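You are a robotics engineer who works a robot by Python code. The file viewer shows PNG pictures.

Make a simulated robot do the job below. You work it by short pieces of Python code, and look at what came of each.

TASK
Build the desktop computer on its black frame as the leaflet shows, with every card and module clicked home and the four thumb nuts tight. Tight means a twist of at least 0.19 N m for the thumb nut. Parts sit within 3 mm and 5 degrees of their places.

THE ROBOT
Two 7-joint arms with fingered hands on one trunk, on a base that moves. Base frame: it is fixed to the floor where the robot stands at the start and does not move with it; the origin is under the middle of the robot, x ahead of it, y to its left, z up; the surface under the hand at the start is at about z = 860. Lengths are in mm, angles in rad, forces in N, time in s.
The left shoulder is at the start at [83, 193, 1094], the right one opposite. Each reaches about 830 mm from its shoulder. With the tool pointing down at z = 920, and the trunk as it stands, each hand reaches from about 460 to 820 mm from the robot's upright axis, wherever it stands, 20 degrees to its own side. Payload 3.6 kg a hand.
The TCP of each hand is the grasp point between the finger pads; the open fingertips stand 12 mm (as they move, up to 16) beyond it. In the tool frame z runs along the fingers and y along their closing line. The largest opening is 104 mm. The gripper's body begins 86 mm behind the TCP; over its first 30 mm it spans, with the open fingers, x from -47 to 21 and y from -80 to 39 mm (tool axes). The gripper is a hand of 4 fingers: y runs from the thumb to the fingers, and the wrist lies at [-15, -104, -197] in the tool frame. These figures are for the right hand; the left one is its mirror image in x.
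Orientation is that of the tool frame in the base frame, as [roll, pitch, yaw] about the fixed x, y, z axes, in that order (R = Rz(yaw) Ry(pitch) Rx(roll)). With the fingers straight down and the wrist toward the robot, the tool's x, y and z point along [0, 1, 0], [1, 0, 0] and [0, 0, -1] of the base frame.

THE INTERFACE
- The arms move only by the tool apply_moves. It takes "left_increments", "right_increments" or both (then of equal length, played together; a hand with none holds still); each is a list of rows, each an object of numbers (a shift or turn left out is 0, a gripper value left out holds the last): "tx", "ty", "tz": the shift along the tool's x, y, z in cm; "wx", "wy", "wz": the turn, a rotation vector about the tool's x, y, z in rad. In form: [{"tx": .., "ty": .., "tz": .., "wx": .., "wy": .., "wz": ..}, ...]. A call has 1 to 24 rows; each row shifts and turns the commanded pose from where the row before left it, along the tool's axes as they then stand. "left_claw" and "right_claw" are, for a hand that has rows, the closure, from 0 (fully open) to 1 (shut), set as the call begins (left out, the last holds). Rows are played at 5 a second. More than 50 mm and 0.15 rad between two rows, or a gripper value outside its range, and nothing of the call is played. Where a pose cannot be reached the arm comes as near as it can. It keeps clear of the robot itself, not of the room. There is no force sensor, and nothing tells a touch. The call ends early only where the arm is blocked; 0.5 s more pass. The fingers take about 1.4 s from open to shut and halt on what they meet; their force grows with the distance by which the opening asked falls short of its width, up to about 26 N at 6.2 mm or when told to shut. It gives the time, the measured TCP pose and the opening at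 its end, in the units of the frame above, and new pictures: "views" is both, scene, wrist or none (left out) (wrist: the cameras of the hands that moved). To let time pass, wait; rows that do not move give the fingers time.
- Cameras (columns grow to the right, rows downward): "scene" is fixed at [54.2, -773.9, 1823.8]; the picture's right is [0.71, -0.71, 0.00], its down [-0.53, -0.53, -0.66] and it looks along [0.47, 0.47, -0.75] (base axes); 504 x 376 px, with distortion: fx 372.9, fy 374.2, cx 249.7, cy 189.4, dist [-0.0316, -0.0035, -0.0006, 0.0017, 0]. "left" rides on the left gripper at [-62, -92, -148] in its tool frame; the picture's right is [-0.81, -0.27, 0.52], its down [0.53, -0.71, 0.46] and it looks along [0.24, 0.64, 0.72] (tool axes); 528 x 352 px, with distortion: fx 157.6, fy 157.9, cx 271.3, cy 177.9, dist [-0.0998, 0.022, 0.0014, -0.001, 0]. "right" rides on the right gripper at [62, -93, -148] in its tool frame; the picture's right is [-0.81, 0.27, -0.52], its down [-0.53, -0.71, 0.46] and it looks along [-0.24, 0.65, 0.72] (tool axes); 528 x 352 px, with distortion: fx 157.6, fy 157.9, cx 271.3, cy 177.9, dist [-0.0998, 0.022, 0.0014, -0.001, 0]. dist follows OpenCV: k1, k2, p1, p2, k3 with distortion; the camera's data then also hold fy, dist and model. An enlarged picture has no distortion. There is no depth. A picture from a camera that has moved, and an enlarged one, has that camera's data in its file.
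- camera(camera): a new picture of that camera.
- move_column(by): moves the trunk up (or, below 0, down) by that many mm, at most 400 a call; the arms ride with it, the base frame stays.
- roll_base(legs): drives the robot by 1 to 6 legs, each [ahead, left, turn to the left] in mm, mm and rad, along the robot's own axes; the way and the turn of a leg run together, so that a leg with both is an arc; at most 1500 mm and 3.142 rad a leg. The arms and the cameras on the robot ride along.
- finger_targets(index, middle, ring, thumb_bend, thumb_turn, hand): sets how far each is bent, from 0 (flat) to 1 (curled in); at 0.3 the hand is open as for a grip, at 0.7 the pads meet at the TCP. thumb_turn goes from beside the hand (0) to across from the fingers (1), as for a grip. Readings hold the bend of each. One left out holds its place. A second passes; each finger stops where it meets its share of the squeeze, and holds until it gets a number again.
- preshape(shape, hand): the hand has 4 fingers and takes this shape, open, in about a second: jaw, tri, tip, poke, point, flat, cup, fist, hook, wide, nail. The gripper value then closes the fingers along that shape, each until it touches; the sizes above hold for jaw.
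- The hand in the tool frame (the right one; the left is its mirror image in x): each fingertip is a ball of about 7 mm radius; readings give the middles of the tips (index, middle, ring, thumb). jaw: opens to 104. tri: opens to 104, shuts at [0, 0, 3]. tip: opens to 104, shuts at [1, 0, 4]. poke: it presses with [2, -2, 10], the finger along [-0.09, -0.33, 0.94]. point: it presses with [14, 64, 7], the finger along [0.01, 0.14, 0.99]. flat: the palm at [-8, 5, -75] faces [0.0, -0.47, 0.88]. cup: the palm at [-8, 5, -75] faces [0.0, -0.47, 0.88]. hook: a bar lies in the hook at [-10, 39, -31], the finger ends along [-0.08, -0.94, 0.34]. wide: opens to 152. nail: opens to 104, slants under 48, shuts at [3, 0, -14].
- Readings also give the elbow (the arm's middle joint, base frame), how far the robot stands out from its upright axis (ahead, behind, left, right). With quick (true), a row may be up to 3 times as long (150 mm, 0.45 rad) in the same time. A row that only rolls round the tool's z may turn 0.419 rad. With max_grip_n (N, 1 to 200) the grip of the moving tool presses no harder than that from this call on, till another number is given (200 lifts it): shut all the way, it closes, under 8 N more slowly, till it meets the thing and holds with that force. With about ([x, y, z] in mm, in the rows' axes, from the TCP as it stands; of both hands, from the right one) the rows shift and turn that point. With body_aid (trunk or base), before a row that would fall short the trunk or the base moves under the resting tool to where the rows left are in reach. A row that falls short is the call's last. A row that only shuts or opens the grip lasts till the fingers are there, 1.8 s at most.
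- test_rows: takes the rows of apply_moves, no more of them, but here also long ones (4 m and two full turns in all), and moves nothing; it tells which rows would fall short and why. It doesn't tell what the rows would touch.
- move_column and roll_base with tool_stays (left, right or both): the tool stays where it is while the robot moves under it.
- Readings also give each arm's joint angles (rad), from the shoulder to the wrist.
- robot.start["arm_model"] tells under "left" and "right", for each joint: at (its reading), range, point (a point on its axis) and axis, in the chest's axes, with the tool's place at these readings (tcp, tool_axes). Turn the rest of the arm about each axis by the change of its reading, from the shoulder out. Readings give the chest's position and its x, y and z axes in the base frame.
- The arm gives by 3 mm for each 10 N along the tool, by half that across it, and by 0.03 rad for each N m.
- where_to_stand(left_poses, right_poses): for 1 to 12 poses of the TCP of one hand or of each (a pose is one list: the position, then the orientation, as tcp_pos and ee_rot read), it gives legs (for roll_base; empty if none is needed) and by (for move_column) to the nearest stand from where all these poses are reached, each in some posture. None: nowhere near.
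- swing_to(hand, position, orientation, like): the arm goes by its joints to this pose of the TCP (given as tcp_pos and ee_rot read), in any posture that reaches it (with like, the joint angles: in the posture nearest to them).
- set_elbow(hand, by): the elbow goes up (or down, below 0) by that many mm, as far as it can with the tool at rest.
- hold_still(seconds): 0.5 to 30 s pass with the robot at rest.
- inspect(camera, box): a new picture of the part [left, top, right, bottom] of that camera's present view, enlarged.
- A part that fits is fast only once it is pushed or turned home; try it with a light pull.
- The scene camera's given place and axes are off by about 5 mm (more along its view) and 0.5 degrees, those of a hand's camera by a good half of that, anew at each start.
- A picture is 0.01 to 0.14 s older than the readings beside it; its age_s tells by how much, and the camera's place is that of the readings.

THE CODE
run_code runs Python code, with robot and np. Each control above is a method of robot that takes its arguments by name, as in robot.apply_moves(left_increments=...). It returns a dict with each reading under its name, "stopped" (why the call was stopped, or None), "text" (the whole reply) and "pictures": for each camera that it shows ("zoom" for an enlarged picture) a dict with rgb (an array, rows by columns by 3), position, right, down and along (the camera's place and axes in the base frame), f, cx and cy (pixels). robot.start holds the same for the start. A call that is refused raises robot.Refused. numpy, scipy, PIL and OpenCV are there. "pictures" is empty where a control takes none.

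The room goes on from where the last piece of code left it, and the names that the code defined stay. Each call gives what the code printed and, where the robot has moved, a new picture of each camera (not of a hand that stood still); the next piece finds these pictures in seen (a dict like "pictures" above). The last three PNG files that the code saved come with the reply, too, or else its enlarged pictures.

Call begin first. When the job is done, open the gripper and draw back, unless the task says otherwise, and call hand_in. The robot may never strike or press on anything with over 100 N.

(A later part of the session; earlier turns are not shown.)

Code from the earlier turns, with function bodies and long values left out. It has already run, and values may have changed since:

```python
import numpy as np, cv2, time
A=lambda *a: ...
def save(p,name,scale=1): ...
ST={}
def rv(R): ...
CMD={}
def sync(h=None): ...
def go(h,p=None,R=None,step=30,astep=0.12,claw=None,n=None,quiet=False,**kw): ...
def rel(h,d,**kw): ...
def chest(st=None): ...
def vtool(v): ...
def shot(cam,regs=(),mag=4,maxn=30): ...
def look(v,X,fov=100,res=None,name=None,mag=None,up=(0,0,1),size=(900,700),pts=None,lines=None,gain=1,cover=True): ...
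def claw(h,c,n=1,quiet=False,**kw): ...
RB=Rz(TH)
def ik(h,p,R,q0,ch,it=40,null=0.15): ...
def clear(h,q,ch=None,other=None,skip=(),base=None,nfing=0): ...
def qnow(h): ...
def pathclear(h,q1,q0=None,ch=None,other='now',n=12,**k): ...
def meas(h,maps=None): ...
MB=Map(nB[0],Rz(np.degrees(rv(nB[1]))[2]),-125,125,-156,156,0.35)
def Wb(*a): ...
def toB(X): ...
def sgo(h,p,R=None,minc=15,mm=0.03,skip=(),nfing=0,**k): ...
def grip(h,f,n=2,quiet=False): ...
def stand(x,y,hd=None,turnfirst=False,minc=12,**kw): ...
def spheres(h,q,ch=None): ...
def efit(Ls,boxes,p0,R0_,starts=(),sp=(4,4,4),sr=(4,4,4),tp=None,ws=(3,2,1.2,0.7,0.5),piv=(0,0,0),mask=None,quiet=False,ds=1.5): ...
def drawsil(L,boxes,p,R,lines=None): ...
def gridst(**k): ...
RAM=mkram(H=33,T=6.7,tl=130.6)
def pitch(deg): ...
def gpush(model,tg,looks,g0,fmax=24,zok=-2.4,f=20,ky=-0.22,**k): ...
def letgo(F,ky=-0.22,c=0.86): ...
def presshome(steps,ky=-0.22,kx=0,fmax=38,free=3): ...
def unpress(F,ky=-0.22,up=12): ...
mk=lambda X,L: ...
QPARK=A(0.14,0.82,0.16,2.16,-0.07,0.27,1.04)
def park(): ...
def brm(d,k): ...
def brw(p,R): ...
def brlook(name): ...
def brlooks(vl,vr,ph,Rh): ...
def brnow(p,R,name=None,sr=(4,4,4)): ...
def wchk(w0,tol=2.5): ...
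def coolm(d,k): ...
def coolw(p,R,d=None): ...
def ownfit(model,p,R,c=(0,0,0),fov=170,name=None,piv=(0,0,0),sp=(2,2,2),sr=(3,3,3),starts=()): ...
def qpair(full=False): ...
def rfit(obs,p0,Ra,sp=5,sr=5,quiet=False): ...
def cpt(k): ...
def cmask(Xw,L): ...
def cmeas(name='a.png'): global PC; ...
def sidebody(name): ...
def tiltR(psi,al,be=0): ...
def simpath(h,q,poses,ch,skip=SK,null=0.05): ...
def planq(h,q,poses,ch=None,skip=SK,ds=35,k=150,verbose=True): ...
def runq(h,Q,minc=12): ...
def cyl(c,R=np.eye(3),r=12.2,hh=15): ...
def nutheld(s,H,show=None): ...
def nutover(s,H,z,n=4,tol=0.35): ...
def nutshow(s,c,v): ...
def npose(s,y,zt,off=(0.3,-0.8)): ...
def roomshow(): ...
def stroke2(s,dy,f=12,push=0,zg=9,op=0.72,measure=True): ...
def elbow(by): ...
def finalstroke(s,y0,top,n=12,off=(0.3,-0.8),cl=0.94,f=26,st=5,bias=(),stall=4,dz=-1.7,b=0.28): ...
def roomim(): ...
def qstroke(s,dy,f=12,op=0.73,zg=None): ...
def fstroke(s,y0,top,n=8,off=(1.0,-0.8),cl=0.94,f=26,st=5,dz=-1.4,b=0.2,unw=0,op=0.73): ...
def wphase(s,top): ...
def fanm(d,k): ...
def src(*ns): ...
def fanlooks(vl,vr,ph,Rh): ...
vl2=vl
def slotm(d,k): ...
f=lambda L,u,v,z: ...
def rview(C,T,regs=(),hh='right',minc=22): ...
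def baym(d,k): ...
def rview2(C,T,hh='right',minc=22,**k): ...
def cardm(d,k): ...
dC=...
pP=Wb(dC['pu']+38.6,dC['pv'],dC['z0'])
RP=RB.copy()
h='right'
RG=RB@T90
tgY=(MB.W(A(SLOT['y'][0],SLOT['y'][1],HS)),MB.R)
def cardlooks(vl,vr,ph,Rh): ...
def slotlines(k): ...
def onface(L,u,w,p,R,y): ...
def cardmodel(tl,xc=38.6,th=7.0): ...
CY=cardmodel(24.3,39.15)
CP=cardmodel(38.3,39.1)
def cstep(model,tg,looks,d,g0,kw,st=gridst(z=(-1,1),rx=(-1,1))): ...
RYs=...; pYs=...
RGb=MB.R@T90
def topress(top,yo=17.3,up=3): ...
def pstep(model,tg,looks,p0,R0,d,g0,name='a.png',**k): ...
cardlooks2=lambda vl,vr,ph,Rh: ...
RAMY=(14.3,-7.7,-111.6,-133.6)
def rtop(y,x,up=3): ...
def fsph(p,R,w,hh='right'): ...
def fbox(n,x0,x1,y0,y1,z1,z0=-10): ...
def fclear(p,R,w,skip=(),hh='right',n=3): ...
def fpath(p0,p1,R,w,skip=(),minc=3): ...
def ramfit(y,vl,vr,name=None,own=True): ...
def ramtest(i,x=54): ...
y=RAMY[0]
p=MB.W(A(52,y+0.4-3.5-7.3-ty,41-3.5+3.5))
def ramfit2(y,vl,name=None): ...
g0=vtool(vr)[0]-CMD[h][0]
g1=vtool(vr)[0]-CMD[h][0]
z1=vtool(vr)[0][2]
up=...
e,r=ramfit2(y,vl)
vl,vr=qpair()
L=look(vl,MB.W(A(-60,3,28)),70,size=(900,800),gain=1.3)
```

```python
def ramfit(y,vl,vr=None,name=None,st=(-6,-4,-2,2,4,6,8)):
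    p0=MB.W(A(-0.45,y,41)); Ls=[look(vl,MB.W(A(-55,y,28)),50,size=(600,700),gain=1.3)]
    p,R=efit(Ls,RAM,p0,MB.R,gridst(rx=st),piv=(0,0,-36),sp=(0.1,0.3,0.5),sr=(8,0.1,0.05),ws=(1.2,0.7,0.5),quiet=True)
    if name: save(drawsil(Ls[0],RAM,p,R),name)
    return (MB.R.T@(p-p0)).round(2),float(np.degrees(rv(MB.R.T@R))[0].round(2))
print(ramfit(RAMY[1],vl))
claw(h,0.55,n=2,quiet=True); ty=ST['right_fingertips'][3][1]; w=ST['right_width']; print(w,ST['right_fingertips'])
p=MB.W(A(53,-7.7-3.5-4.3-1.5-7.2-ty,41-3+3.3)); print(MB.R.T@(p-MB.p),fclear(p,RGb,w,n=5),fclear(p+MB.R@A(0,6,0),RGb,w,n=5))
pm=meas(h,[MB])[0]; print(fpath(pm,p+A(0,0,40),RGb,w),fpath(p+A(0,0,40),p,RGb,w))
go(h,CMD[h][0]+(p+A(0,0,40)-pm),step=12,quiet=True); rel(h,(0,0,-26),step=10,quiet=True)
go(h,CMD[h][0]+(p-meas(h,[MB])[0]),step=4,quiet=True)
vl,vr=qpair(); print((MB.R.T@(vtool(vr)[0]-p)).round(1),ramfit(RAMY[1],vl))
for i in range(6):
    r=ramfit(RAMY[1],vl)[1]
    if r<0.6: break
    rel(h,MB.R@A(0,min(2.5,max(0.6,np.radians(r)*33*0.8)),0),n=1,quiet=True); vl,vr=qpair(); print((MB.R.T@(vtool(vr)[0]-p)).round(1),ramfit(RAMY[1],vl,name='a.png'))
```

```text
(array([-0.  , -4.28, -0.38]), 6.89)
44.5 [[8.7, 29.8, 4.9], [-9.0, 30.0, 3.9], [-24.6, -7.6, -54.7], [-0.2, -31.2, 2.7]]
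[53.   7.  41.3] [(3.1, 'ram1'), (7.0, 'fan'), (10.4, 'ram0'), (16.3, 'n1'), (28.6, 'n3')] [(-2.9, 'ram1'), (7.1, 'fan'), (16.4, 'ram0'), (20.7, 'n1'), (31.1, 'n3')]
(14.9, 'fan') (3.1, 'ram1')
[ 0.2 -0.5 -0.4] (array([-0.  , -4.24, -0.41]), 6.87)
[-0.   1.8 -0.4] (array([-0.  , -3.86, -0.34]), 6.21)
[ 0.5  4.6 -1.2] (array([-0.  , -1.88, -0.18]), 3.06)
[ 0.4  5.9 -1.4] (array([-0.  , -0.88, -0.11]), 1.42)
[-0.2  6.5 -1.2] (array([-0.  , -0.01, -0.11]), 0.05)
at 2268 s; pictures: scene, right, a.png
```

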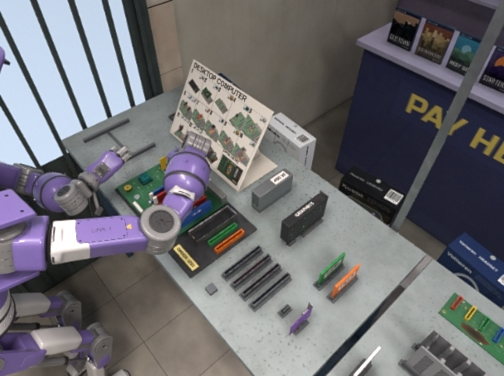

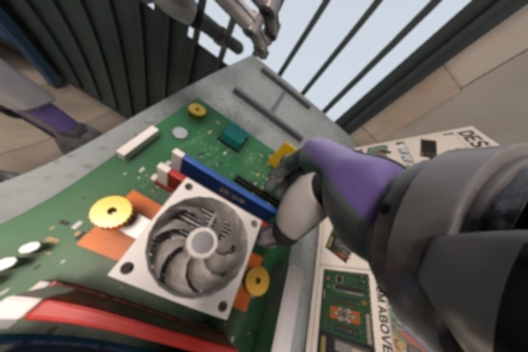

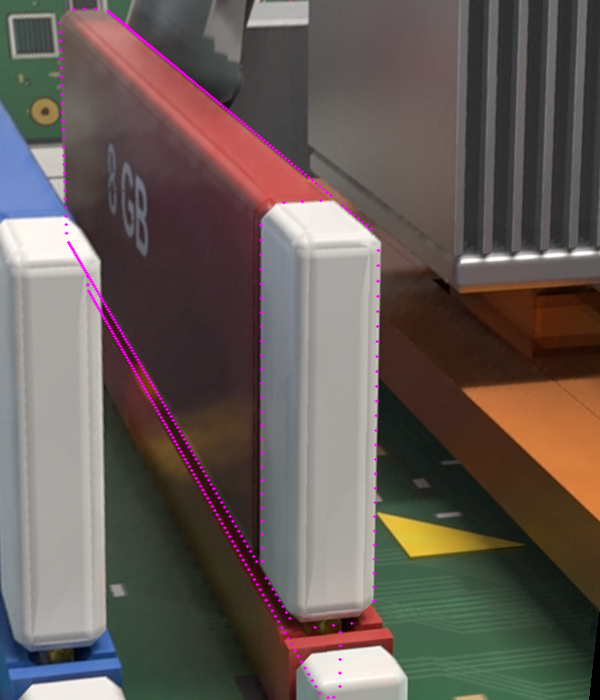

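```python
rel(h,MB.R@A(0,-3.5,0),n=2,quiet=True); rel(h,(0,0,55),step=12,quiet=True)
vl,vr=qpair(); print(ramfit(RAMY[0],vl),ramfit(RAMY[1],vl))
claw(h,0.84,n=2,quiet=True)
pg=pYs+RYs@A(2,0.3,45.5); pm=meas(h,[MB])[0]
print(fpath(pm,pg+A(0,0,42),RGb,16),fclear(pg,RGb,16,n=5))
q,m,_=ik('right',pg+A(0,0,42),RGb,qnow('right'),chest()); print(m,clear('right',q,None,spheres('left',qnow('left')),skip=('low',),nfing=1))
sgo(h,CMD[h][0]+(pg+A(0,0,42)-pm),RGb,step=20,quiet=True,nfing=1,skip=('low',))
go(h,CMD[h][0]+(pg+A(0,0,14)-meas(h,[MB])[0]),step=10,quiet=True)
go(h,CMD[h][0]+(pg-meas(h,[MB])[0]),step=5,quiet=True)
def ylooks(vl,vr,ph,Rh): return [look(vl,ph+Rh@A(-10,0,25),75,size=(750,900),gain=1.3),look(vr,ph+Rh@A(-3,0,18),130,size=(1050,900),gain=1.3)]
g0=meas(h,[MB])[0]-CMD[h][0]
p_,R_,F=pstep(CY,tgY,ylooks,pYs,RYs,(0,0,0),g0,piv=(0,0,0))
grip(h,8,n=2)
p_,R_,F=pstep(CY,tgY,ylooks,pYs,RYs,(0,0,0),g0,piv=(0,0,0))
```

```text
(array([-0.  , -0.19, -0.06]), 0.35) (array([-0.  ,  0.15, -0.1 ]), -0.19)
(21.5, 'ycard') [(5.1, 'ycard'), (8.7, 'yport'), (14.1, 'ybr'), (63.4, 'ram0'), (70.5, 'n3')]
0.5281035488967216 (np.float64(80.97221259672563), 'ycard')
off [-1.02 -0.23  1.14] rot [-0.33 -0.15  0.86] F [-0.1  0.2  0.4] tcp [ 76.9 108.1  53.4] [[8.3, 15.0, 3.7], [-9.1, 16.3, 4.7]]
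right claw 1.0 w 0.0 [[7.9, 5.7, 3.7], [-9.0, 4.7, 3.7], [-25.2, -5.4, -65.1], [0.7, -8.0, 1.9]] [0.7, 0.7, 1.0, 0.69, 1.0] 
off [-1.04 -0.26  1.25] rot [-0.28 -0.09  0.78] F [-0.3  1.5  1.4] tcp [ 76.8 108.5  53.7] [[7.9, 5.7, 3.7], [-9.0, 4.7, 3.7]]
at 2278 s; pictures: scene, right, a.png
```

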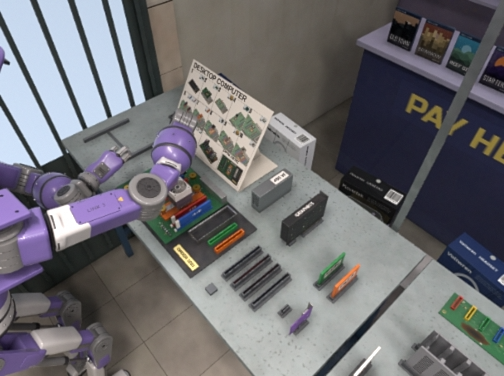

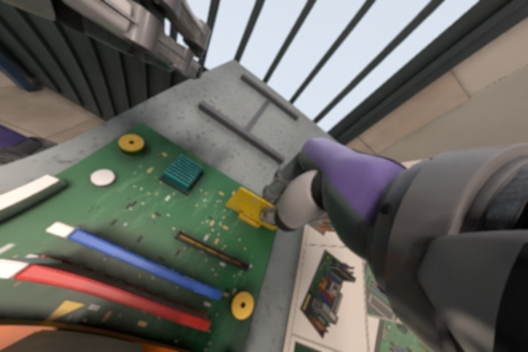

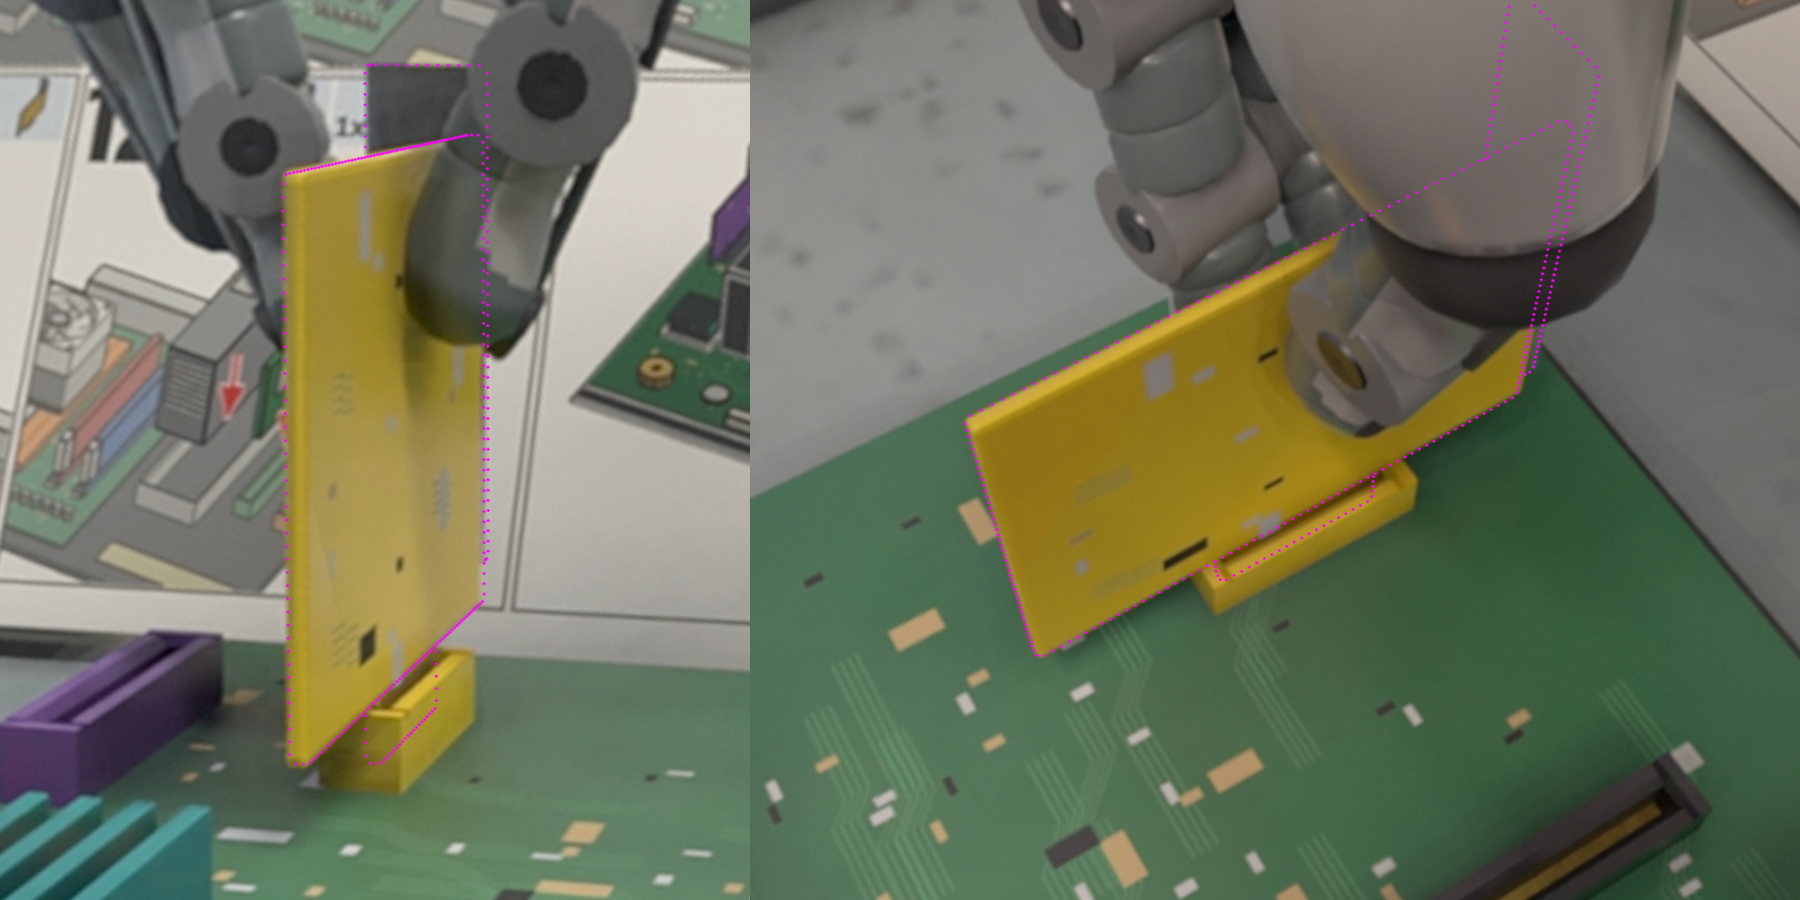

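```python
for d in [(0,1.8,0),(0,-3.8,0),(0,2,0)]:
    p_,R_,F=pstep(CY,tgY,ylooks,pYs,RYs,d,g0,piv=(0,0,0),name=None)
print('pull')
for i in range(5):
    p_,R_,F=pstep(CY,tgY,ylooks,pYs,RYs,(0,0.2,1.2),g0,piv=(0,0,0))
    if (tgY[1].T@(p_-tgY[0]))[2]>1.8 or F<-11: break
```

```text
off [-1.01 -0.22  1.2 ] rot [-0.3  -0.1   0.87] F [-0.4 -2.9  1.3] tcp [ 76.8 109.   53.7] [[7.9, 5.7, 3.7], [-9.0, 4.7, 3.7]]
off [-1.02 -0.29  1.24] rot [-0.32 -0.1   0.79] F [0.3 7.8 1.1] tcp [ 76.8 108.4  53.6] [[7.9, 5.7, 3.7], [-9.0, 4.7, 3.7]]
off [-1.02 -0.24  1.25] rot [-0.28 -0.12  0.81] F [-0.1  1.5  1.2] tcp [ 76.9 108.5  53.6] [[7.9, 5.7, 3.7], [-9.0, 4.7, 3.7]]
pull
off [-1.05 -0.27  1.28] rot [-0.27 -0.06  0.81] F [-0.2  0.8 -2. ] tcp [ 76.9 108.5  53.9] [[7.9, 5.7, 3.7], [-9.0, 4.7, 3.7]]
off [-1.05 -0.21  1.24] rot [-0.28 -0.1   0.87] F [-0.2  0.1 -5. ] tcp [ 76.9 108.5  54.2] [[7.9, 5.7, 3.7], [-9.0, 4.7, 3.7]]
off [-1.01 -0.24  1.2 ] rot [-0.27 -0.1   0.82] F [-0.6 -0.2 -8.4] tcp [ 76.7 108.6  54.4] [[7.9, 5.7, 3.7], [-9.0, 4.7, 3.7]]
off [-1.03 -0.25  1.25] rot [-0.22 -0.08  0.79] F [ 0.  -0.4 -3.6] tcp [ 76.9 108.8  57. ] [[7.9, 5.7, 3.7], [-9.0, 4.7, 3.7]]
off [-0.99 -0.28  1.27] rot [-0.26 -0.03  0.81] F [ 0.6 -0.8 -3.6] tcp [ 77.1 108.8  58.2] [[7.9, 5.7, 3.7], [-9.0, 4.7, 3.7]]
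at 2282 s; pictures: scene, right, a.png
```

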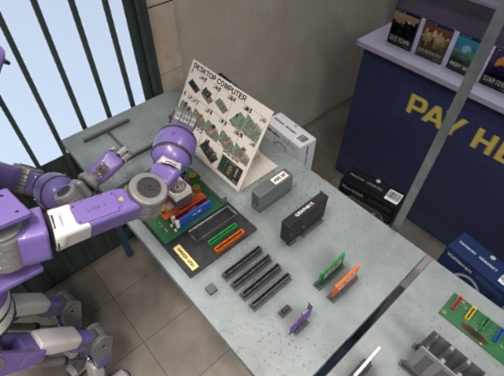

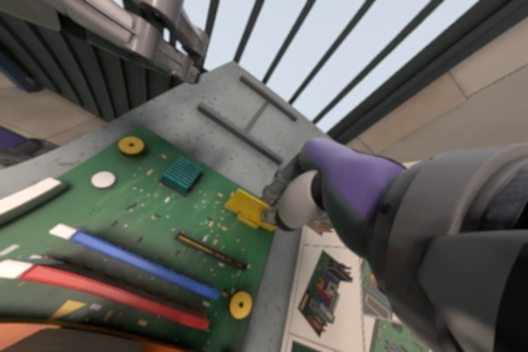

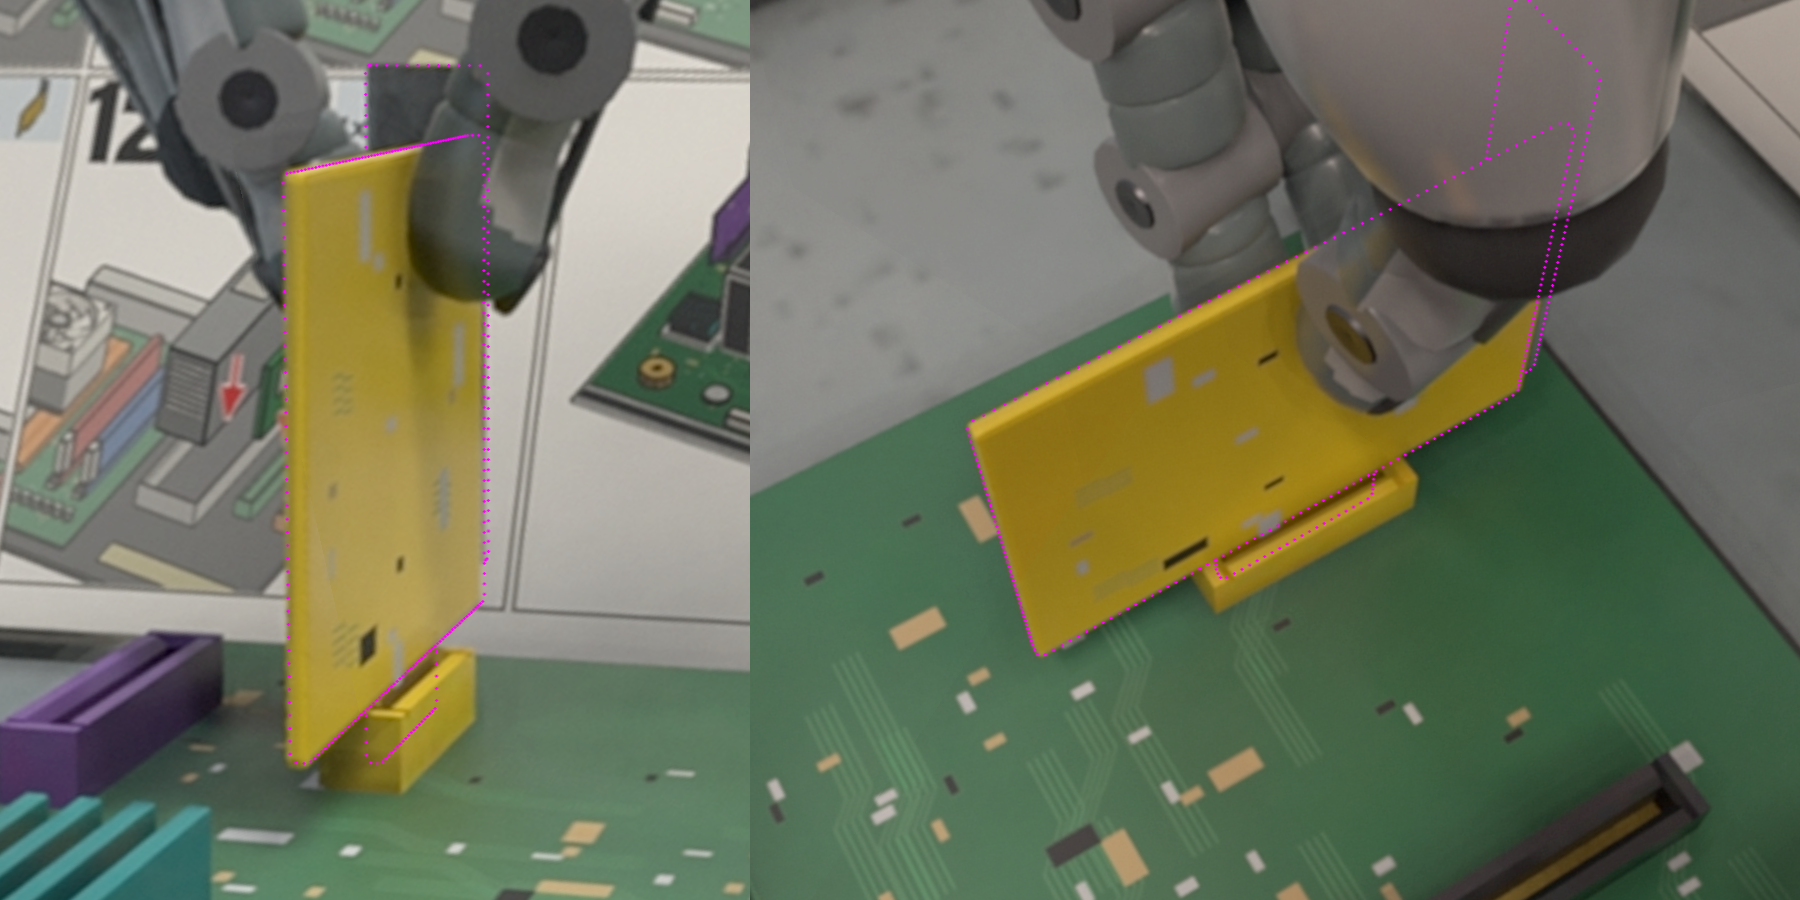

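```python
rel(h,(0,0,-1),n=1,quiet=True); claw(h,0.84,n=2,max_grip_n=200,quiet=True); rel(h,(0,0,45),step=9,quiet=True)
from PIL import Image
im=Image.open('board.png'); print(im.size)
vl,vr=qpair(); 
L=look(vl,MB.W(A(-67,3,9)),36,size=(1300,700),gain=1.5); save(L.im,'a.png')
L2=look(vl2,MB.W(A(0,17.5,9)),150,size=(1900,500),gain=1.6,cover=False); save(L2.im,'b.png')
```

```text
(1266, 1377)
at 2285 s; pictures: scene, right, a.png, b.png
```

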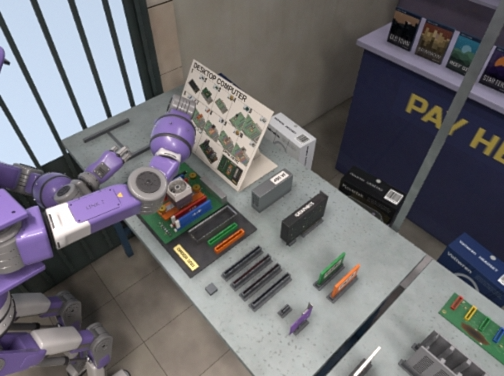

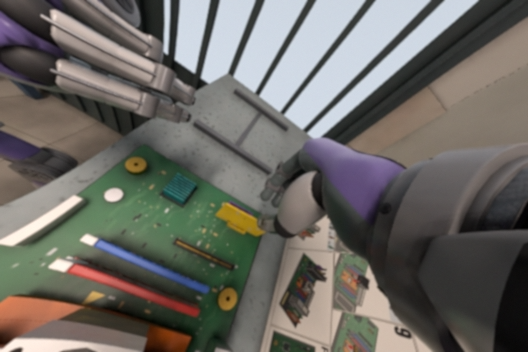

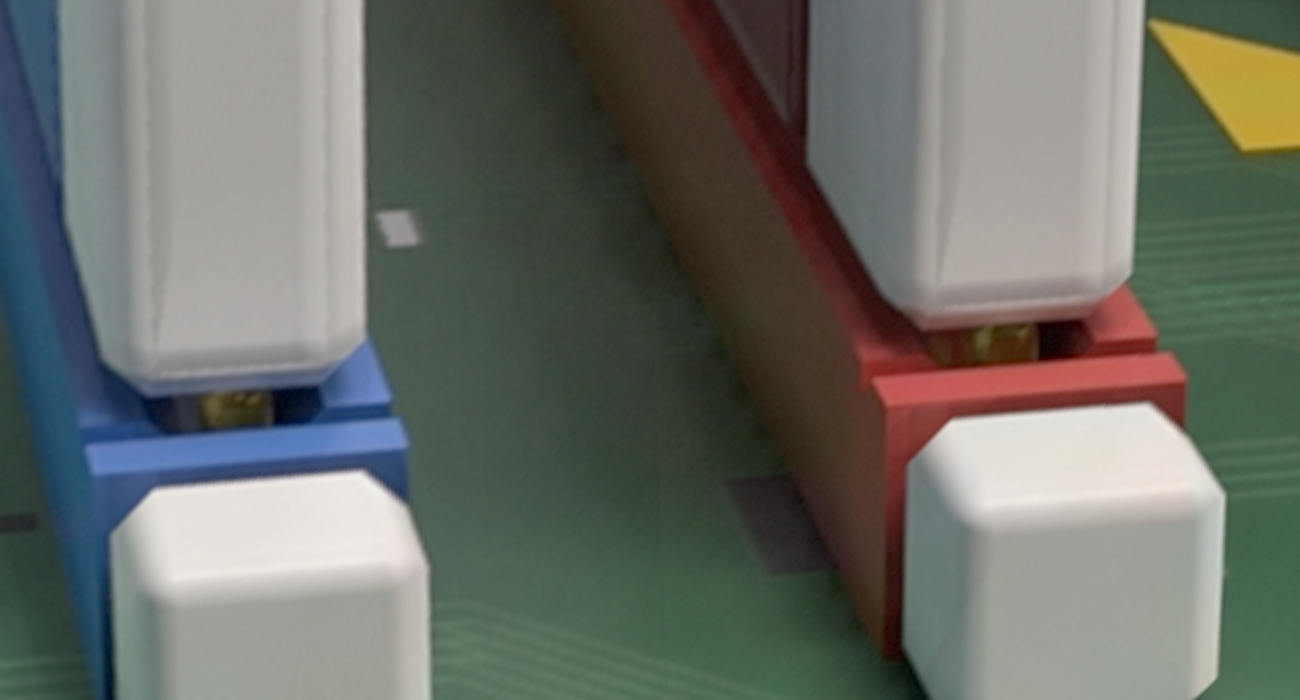

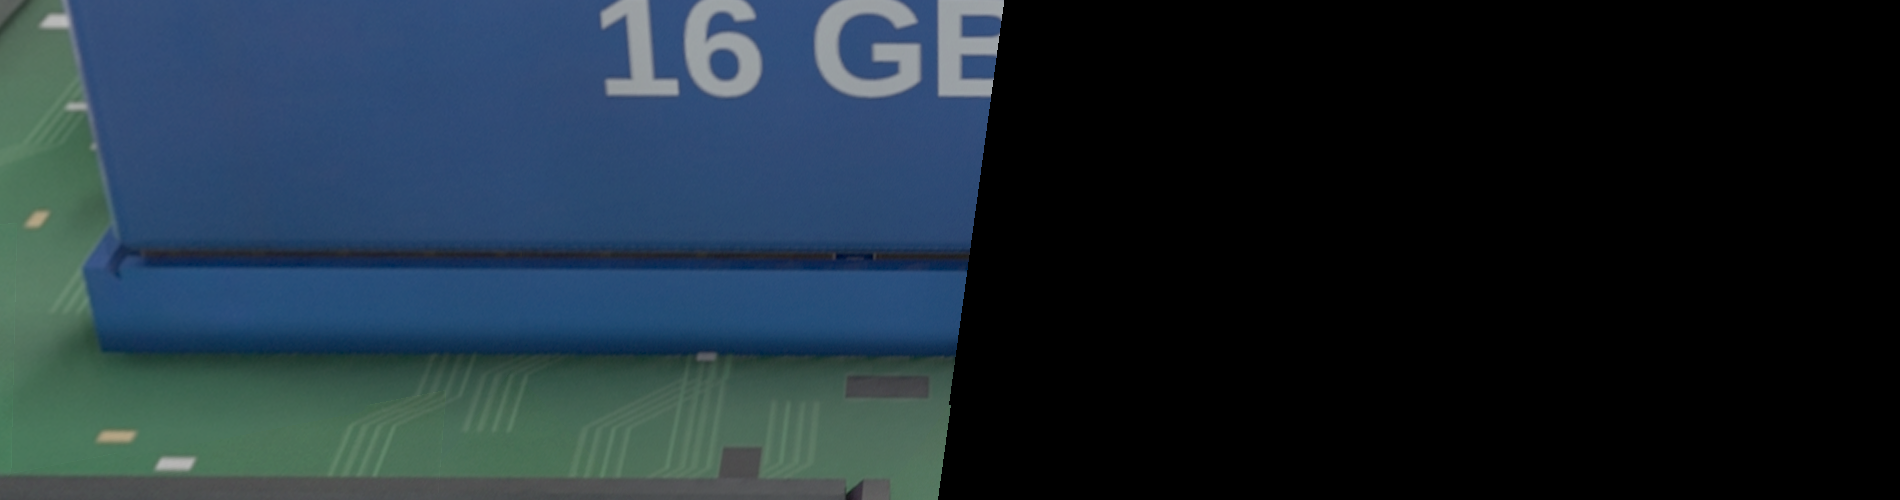

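View /workdir/runs/start0/board.png

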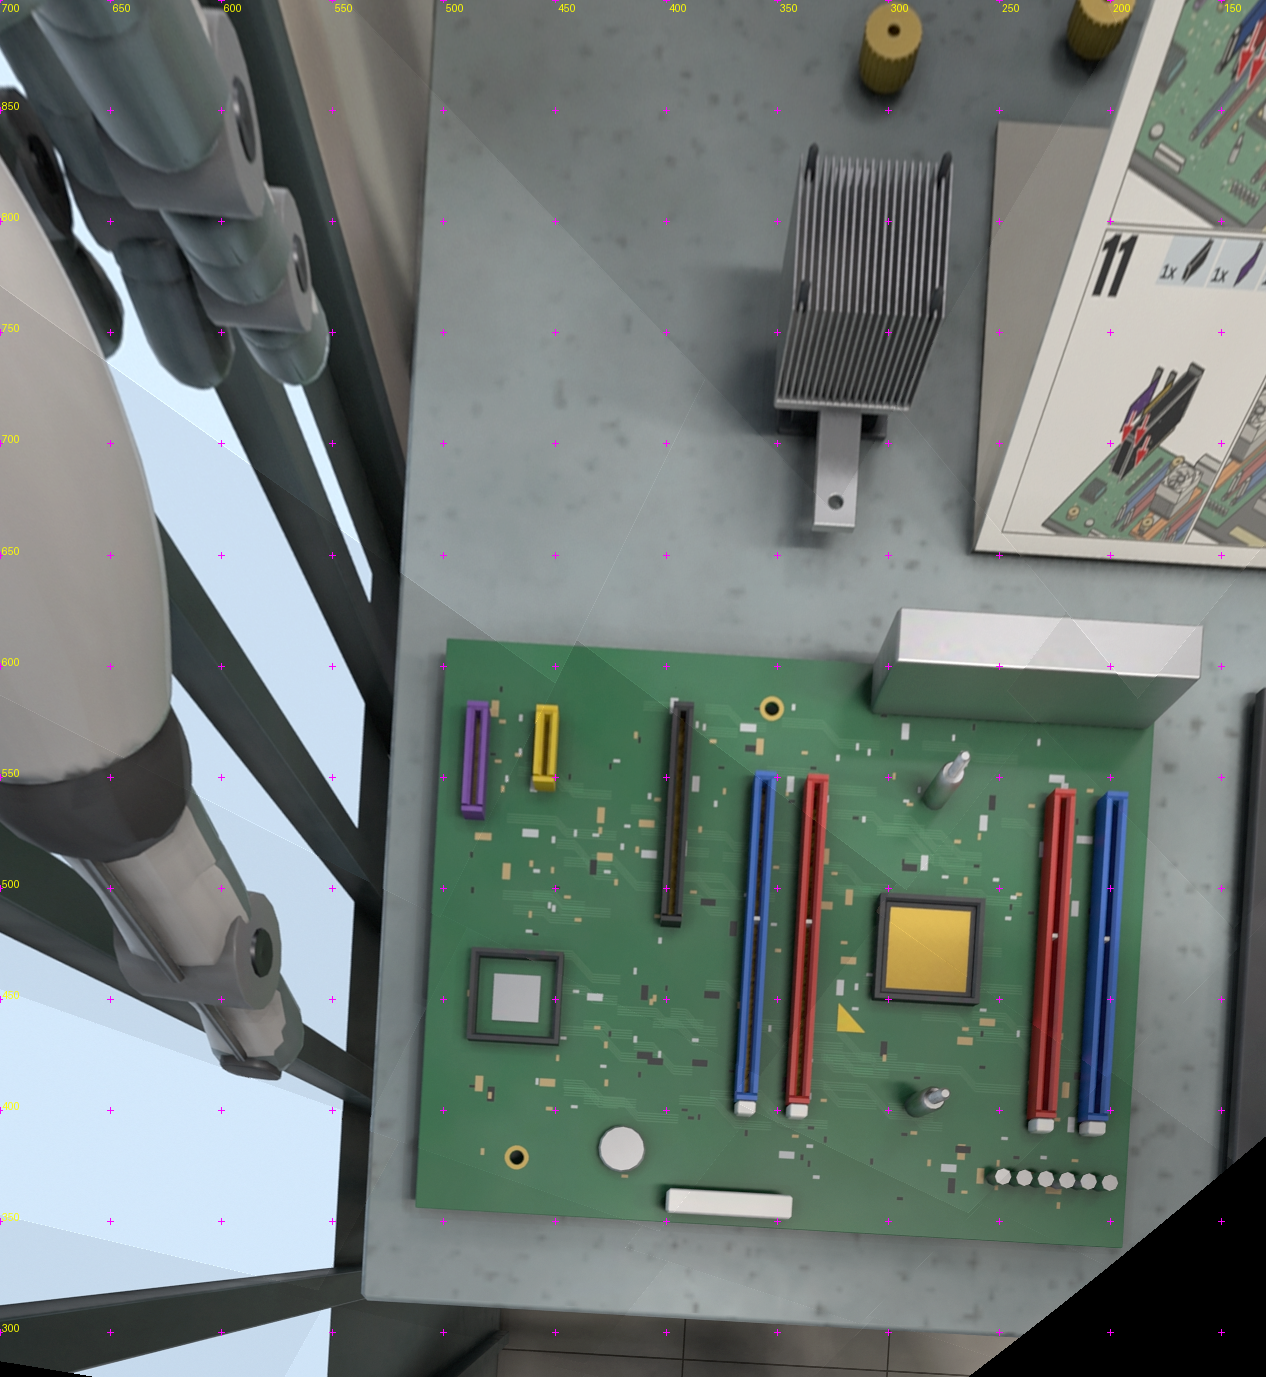

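```python
claw(h,0.8,n=2,quiet=True)
def rampress(i,x,fmax=44,rock=True):
    y=RAMY[i]; p=rtop(y,x,3); hi=p+A(0,0,55); pm=meas(h,[MB])[0]; off=CMD[h][0]-pm
    hi2=hi.copy(); hi2[2]=max(hi[2],pm[2])
    print(fpath(pm,hi2,RGb,21),fpath(hi,p,RGb,21,skip=('ram%d'%i,)))
    sgo(h,hi2+off,RGb,step=20,quiet=True,nfing=1,skip=('low',)); go(h,p+off+A(0,0,5),step=12,quiet=True); go(h,CMD[h][0]+(p-meas(h,[MB])[0]),step=4,quiet=True)
    vl,vr=qpair(); g0=vtool(vr)[0]-CMD[h][0]; c0=CMD[h][0].copy(); e,r=ramfit(y,vl,st=(-2,2)); print('free',e,r,(MB.R.T@(vtool(vr)[0]-p)).round(1))
    rel(h,(0,0,-3),n=1,quiet=True)
    for k in range(8):
        rel(h,MB.R@A(0,-0.45+np.clip(np.radians(r)*36*0.7,-1,1),-2.6),n=1,quiet=True); vl,vr=qpair(); e,r=ramfit(y,vl,name='a.png',st=(-3,-1.5,1.5,3)); F=(vtool(vr)[0]-CMD[h][0]-g0)@MB.R/A(.15,.15,.3)
        print(e,r,'F',F.round(1),(MB.R.T@(vtool(vr)[0]-p)).round(1))
        if F[2]>fmax-4 or abs(r)>3: break
    return c0,g0,p
c0,g0,p=rampress(0,-52)
```

```text
(19.8, 'fan') (6.7, 'ram1')
free [-0.   -0.13 -0.04] 0.23 [-1.3  0.   0.1]
[ 0.01 -0.47  0.14] 0.79 F [-1.3  2.8  9. ] [-1.5  0.1 -2.8]
[ 0.   -1.02  0.12] 1.67 F [ 2.5  8.1 14.9] [-0.9  0.8 -3.6]
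[ 0.   -0.87  0.13] 1.45 F [-0.4 10.  23.8] [-1.3  1.3 -3.5]
[0.01 1.32 0.13] -1.99 F [ 2.3 17.1 32.8] [-0.9  2.6 -3.4]
[0.01 0.76 0.13] -1.1 F [-1.1 19.4 40.8] [-1.4  1.6 -3.6]
at 2294 s; pictures: scene, right, a.png
```

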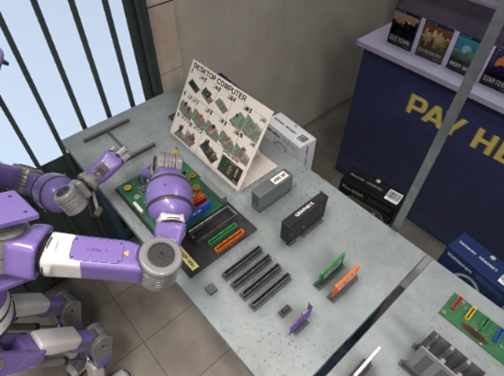

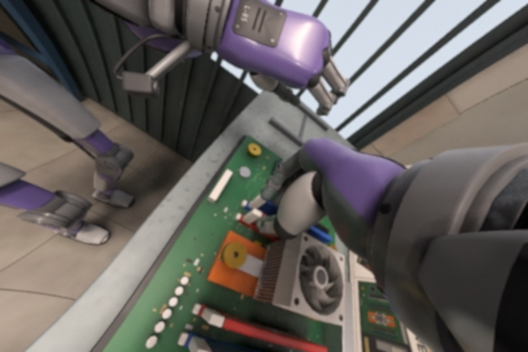

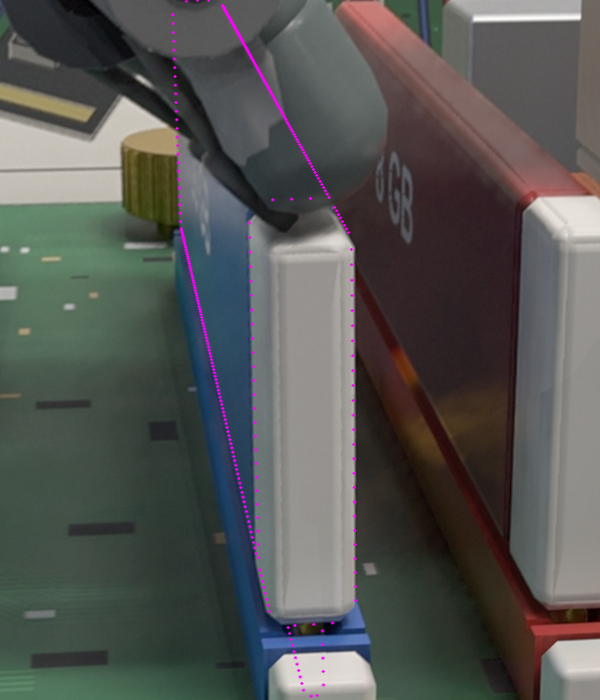

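```python
y=RAMY[0]; r=-1.1
for k in range(6):
    rel(h,MB.R@A(0,0.45+np.clip(np.radians(r)*36*0.5,-0.6,0.6),2.6),n=1,quiet=True); vl,vr=qpair(); e,r=ramfit(y,vl,st=(-3,-1.5,1.5,3)); F=(vtool(vr)[0]-CMD[h][0]-g0)@MB.R/A(.15,.15,.3)
    print(e,r,'F',F.round(1),(MB.R.T@(vtool(vr)[0]-p)).round(1))
    if F[2]<1: break
rel(h,(0,0,10),step=4,quiet=True); rel(h,(0,0,55),step=14,quiet=True)
vl,vr=qpair(); print(ramfit(RAMY[0],vl),ramfit(RAMY[1],vl))
L=look(vl,MB.W(A(-60,3,28)),70,size=(900,800),gain=1.3)
for yy in RAMY[:2]: L.im=drawsil(L,RAM,MB.W(A(-0.45,yy,41)),MB.R)
save(L.im,'a.png')
```

```text
[0.01 0.74 0.14] -1.08 F [ 0.3 17.8 32.8] [-1.2  1.5 -3.4]
[0.   0.75 0.1 ] -1.14 F [ 2.2 13.6 26.5] [-0.9  1.  -2.7]
[0.01 2.2  0.09] -3.49 F [ 7.3  6.4 19. ] [-0.2 -0.  -2.4]
[ 0.   -2.38  0.05] 3.82 F [0.9 1.  8.7] [-1.1 -1.  -2.8]
[ 0.   -2.79 -0.02] 4.48 F [ 0.7 -6.3  1.1] [-1.1 -1.  -2.5]
[-0.01 -2.73 -0.18] 4.38 F [ 0.1 -2.6 -1.7] [-1.2  0.6 -0.8]
(array([-0.01, -2.74, -0.23]), 4.38) (array([-0.  ,  0.13, -0.14]), -0.16)
at 2300 s; pictures: scene, right, a.png
```

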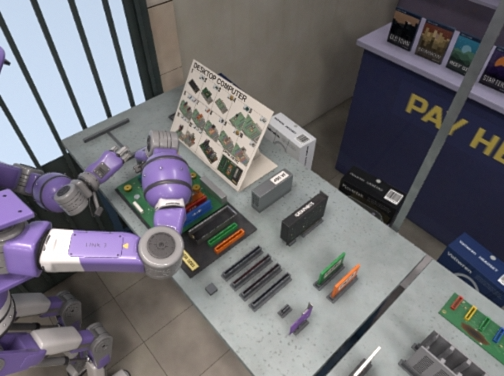

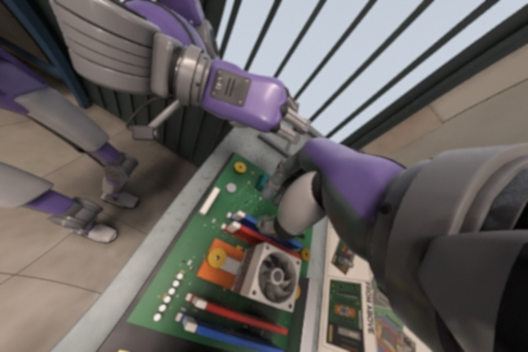

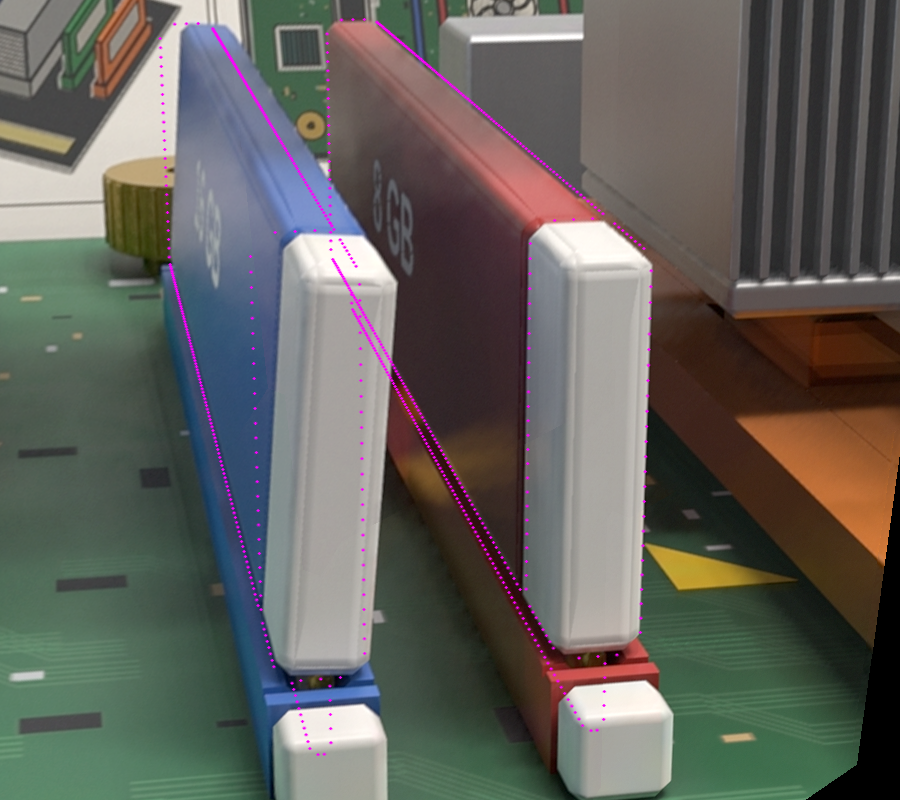

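```python
claw(h,0.62,n=2,quiet=True); ty=ST['right_fingertips'][3][1]; tz=ST['right_fingertips'][3][2]; w=ST['right_width']
edge=14.3-3.5-2.74
p=MB.W(A(52,edge-6.4-ty,41+4.2+tz)); print(MB.R.T@(p-MB.p),fclear(p,RGb,w,n=5))
pm=meas(h,[MB])[0]; hi=p.copy(); hi[2]=pm[2]; print(fpath(pm,hi,RGb,w),fpath(hi,p,RGb,w,skip=('ram0','ram1')))
go(h,CMD[h][0]+(hi-pm),step=20,quiet=True); go(h,CMD[h][0]+(p+A(0,0,8)-meas(h,[MB])[0]),step=12,quiet=True)
go(h,CMD[h][0]+(p-meas(h,[MB])[0]),step=3,quiet=True)
vl,vr=qpair(); print((MB.R.T@(vtool(vr)[0]-p)).round(1),ramfit(RAMY[0],vl),ramfit(RAMY[1],vl))
for i in range(7):
    r=ramfit(RAMY[0],vl)[1]
    if r<0.6: break
    rel(h,MB.R@A(0,min(1.5,max(0.6,np.radians(r)*36*0.6)),0),n=1,quiet=True); vl,vr=qpair(); print((MB.R.T@(vtool(vr)[0]-p)).round(1),ramfit(RAMY[0],vl))
rel(h,MB.R@A(0,-1.5,3),n=1,quiet=True); rel(h,(0,0,55),step=12,quiet=True)
vl,vr=qpair(); print(ramfit(RAMY[0],vl),ramfit(RAMY[1],vl))
L=look(vl,MB.W(A(-60,3,28)),70,size=(900,800),gain=1.3)
for yy in RAMY[:2]: L.im=drawsil(L,RAM,MB.W(A(-0.45,yy,41)),MB.R)
save(L.im,'a.png')
```

```text
[52.   29.46 48.  ] [(-0.3, 'ram1'), (1.0, 'ram0'), (15.6, 'fan'), (27.4, 'ycard'), (38.5, 'n3')]
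(20.2, 'fan') (15.6, 'fan')
[0.4 0.1 0.8] (array([-0.01, -2.68, -0.21]), 4.28) (array([-0.  , -0.03, -0.12]), 0.07)
[0.2 1.2 0.4] (array([-0.01, -2.15, -0.18]), 3.46)
[0.5 2.7 0.6] (array([-0.01, -1.63, -0.16]), 2.67)
[0.4 3.9 0.8] (array([-0.01,  0.14, -0.1 ]), -0.18)
(array([-0.01,  0.16, -0.1 ]), -0.19) (array([-0.  , -0.21, -0.12]), 0.35)
at 2309 s; pictures: scene, right, a.png
```

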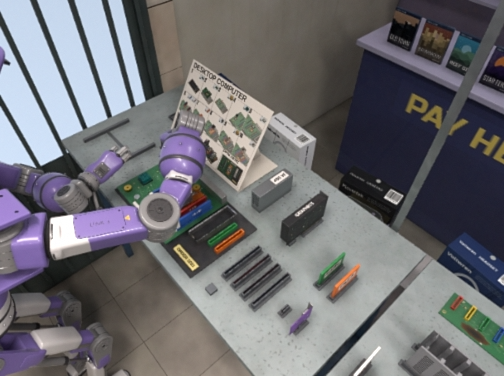

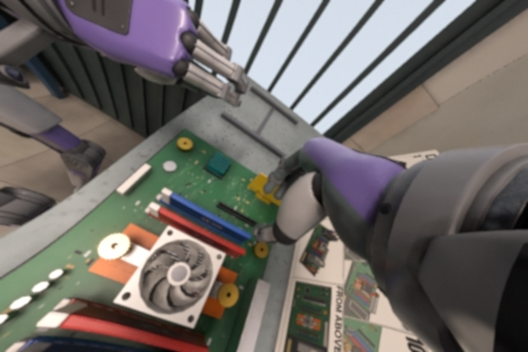

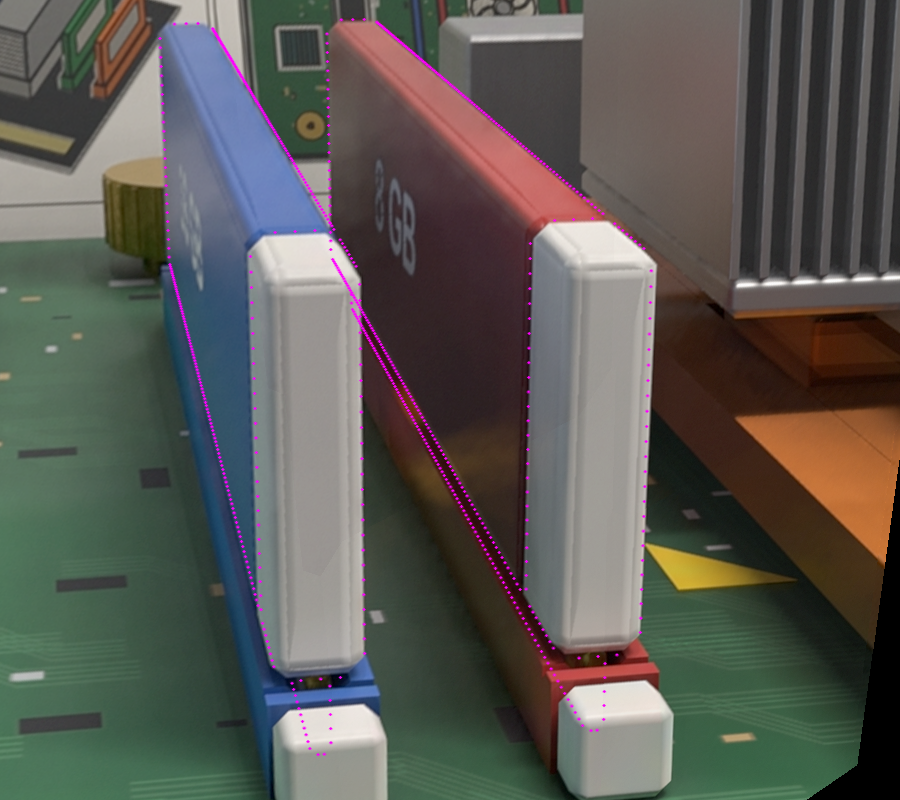

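```python
claw(h,0.8,n=1,quiet=True)
sgo(h,A(455,-150,1065),RG,quiet=True)
sgo('left',CMD['left'][0]+A(-20,30,50),quiet=True)
print(pathclear('left',QPARK,qnow('left'),chest(),spheres('right',qnow('right')))); park(); sync()
stand(-110,-340,5)
pg=Wb(450.3,dC['pv']+0.7,919.5)
sgo('right',pg+A(0,0,100),RG,quiet=True,nfing=1); sgo('right',pg+A(0,0,35),RG,step=20,quiet=True,nfing=1)
v=shot('right'); L=look(v,pP+A(0,0,30),170,size=(1200,950),gain=1.3); pP=Wb(dC['pu']+39.1,dC['pv'],dC['z0'])
p_,R_=efit([L],CP,pP,RP,gridst(x=(-1.5,0,1.5),rx=(-2,0,2)),tp=vtool(v),piv=(0,0,0),sp=(2,1,1),sr=(2,0.5,1)); print(toB(p_),toB(p_+R_@A(0,0,44)),np.degrees(rv(RB.T@R_)))
save(drawsil(L,CP,p_,R_),'a.png'); print(toB(vtool(v)[0]),toB(CMD['right'][0]))
```

```text
(np.float64(48.52367950910468), 'wall')
park (np.float64(48.52367950910468), 'wall')
l t2315 p [ 421.4  198.2 1005.9] err [ 0.3  0.7 -0.9] [ 0.2 -0.2  0.2] w 28.3 q [ 1.13  0.73 -1.25  2.28 -0.67 -1.35  0.9 ] 
l t2317 p [ 422.9  257.3 1004.6] err [-0.8 -0.6 -1.2] [ 0.2 -0.  -0.1] w 28.3 q [ 0.92  1.1  -1.    2.23 -0.88 -0.76  1.63] 
l t2319 p [ 367.6  317.5 1077.5] err [ 0.8  0.7 -1.2] [ 0.   0.5 -0.1] w 28.3 q [0.12 0.94 0.1  2.16 0.4  0.29 0.61] 
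base [-117.9   -338.2      4.641] t 2323.3 out [575.0, 260.0, 522.0, 509.0] 
efit [np.float64(0.5)] [ 1.1   0.34  0.11  1.04  0.02 -0.15] others [np.float64(0.5), np.float64(0.5), np.float64(0.5), np.float64(0.5), np.float64(0.5), np.float64(0.5)]
[ 450.365 -580.083  872.277] [ 450.379 -580.884  916.27 ] [ 1.043  0.02  -0.154]
[ 451.49  -580.274  953.759] [ 450.3   -579.725  954.5  ]
at 2326 s; pictures: scene, right, left, a.png
```

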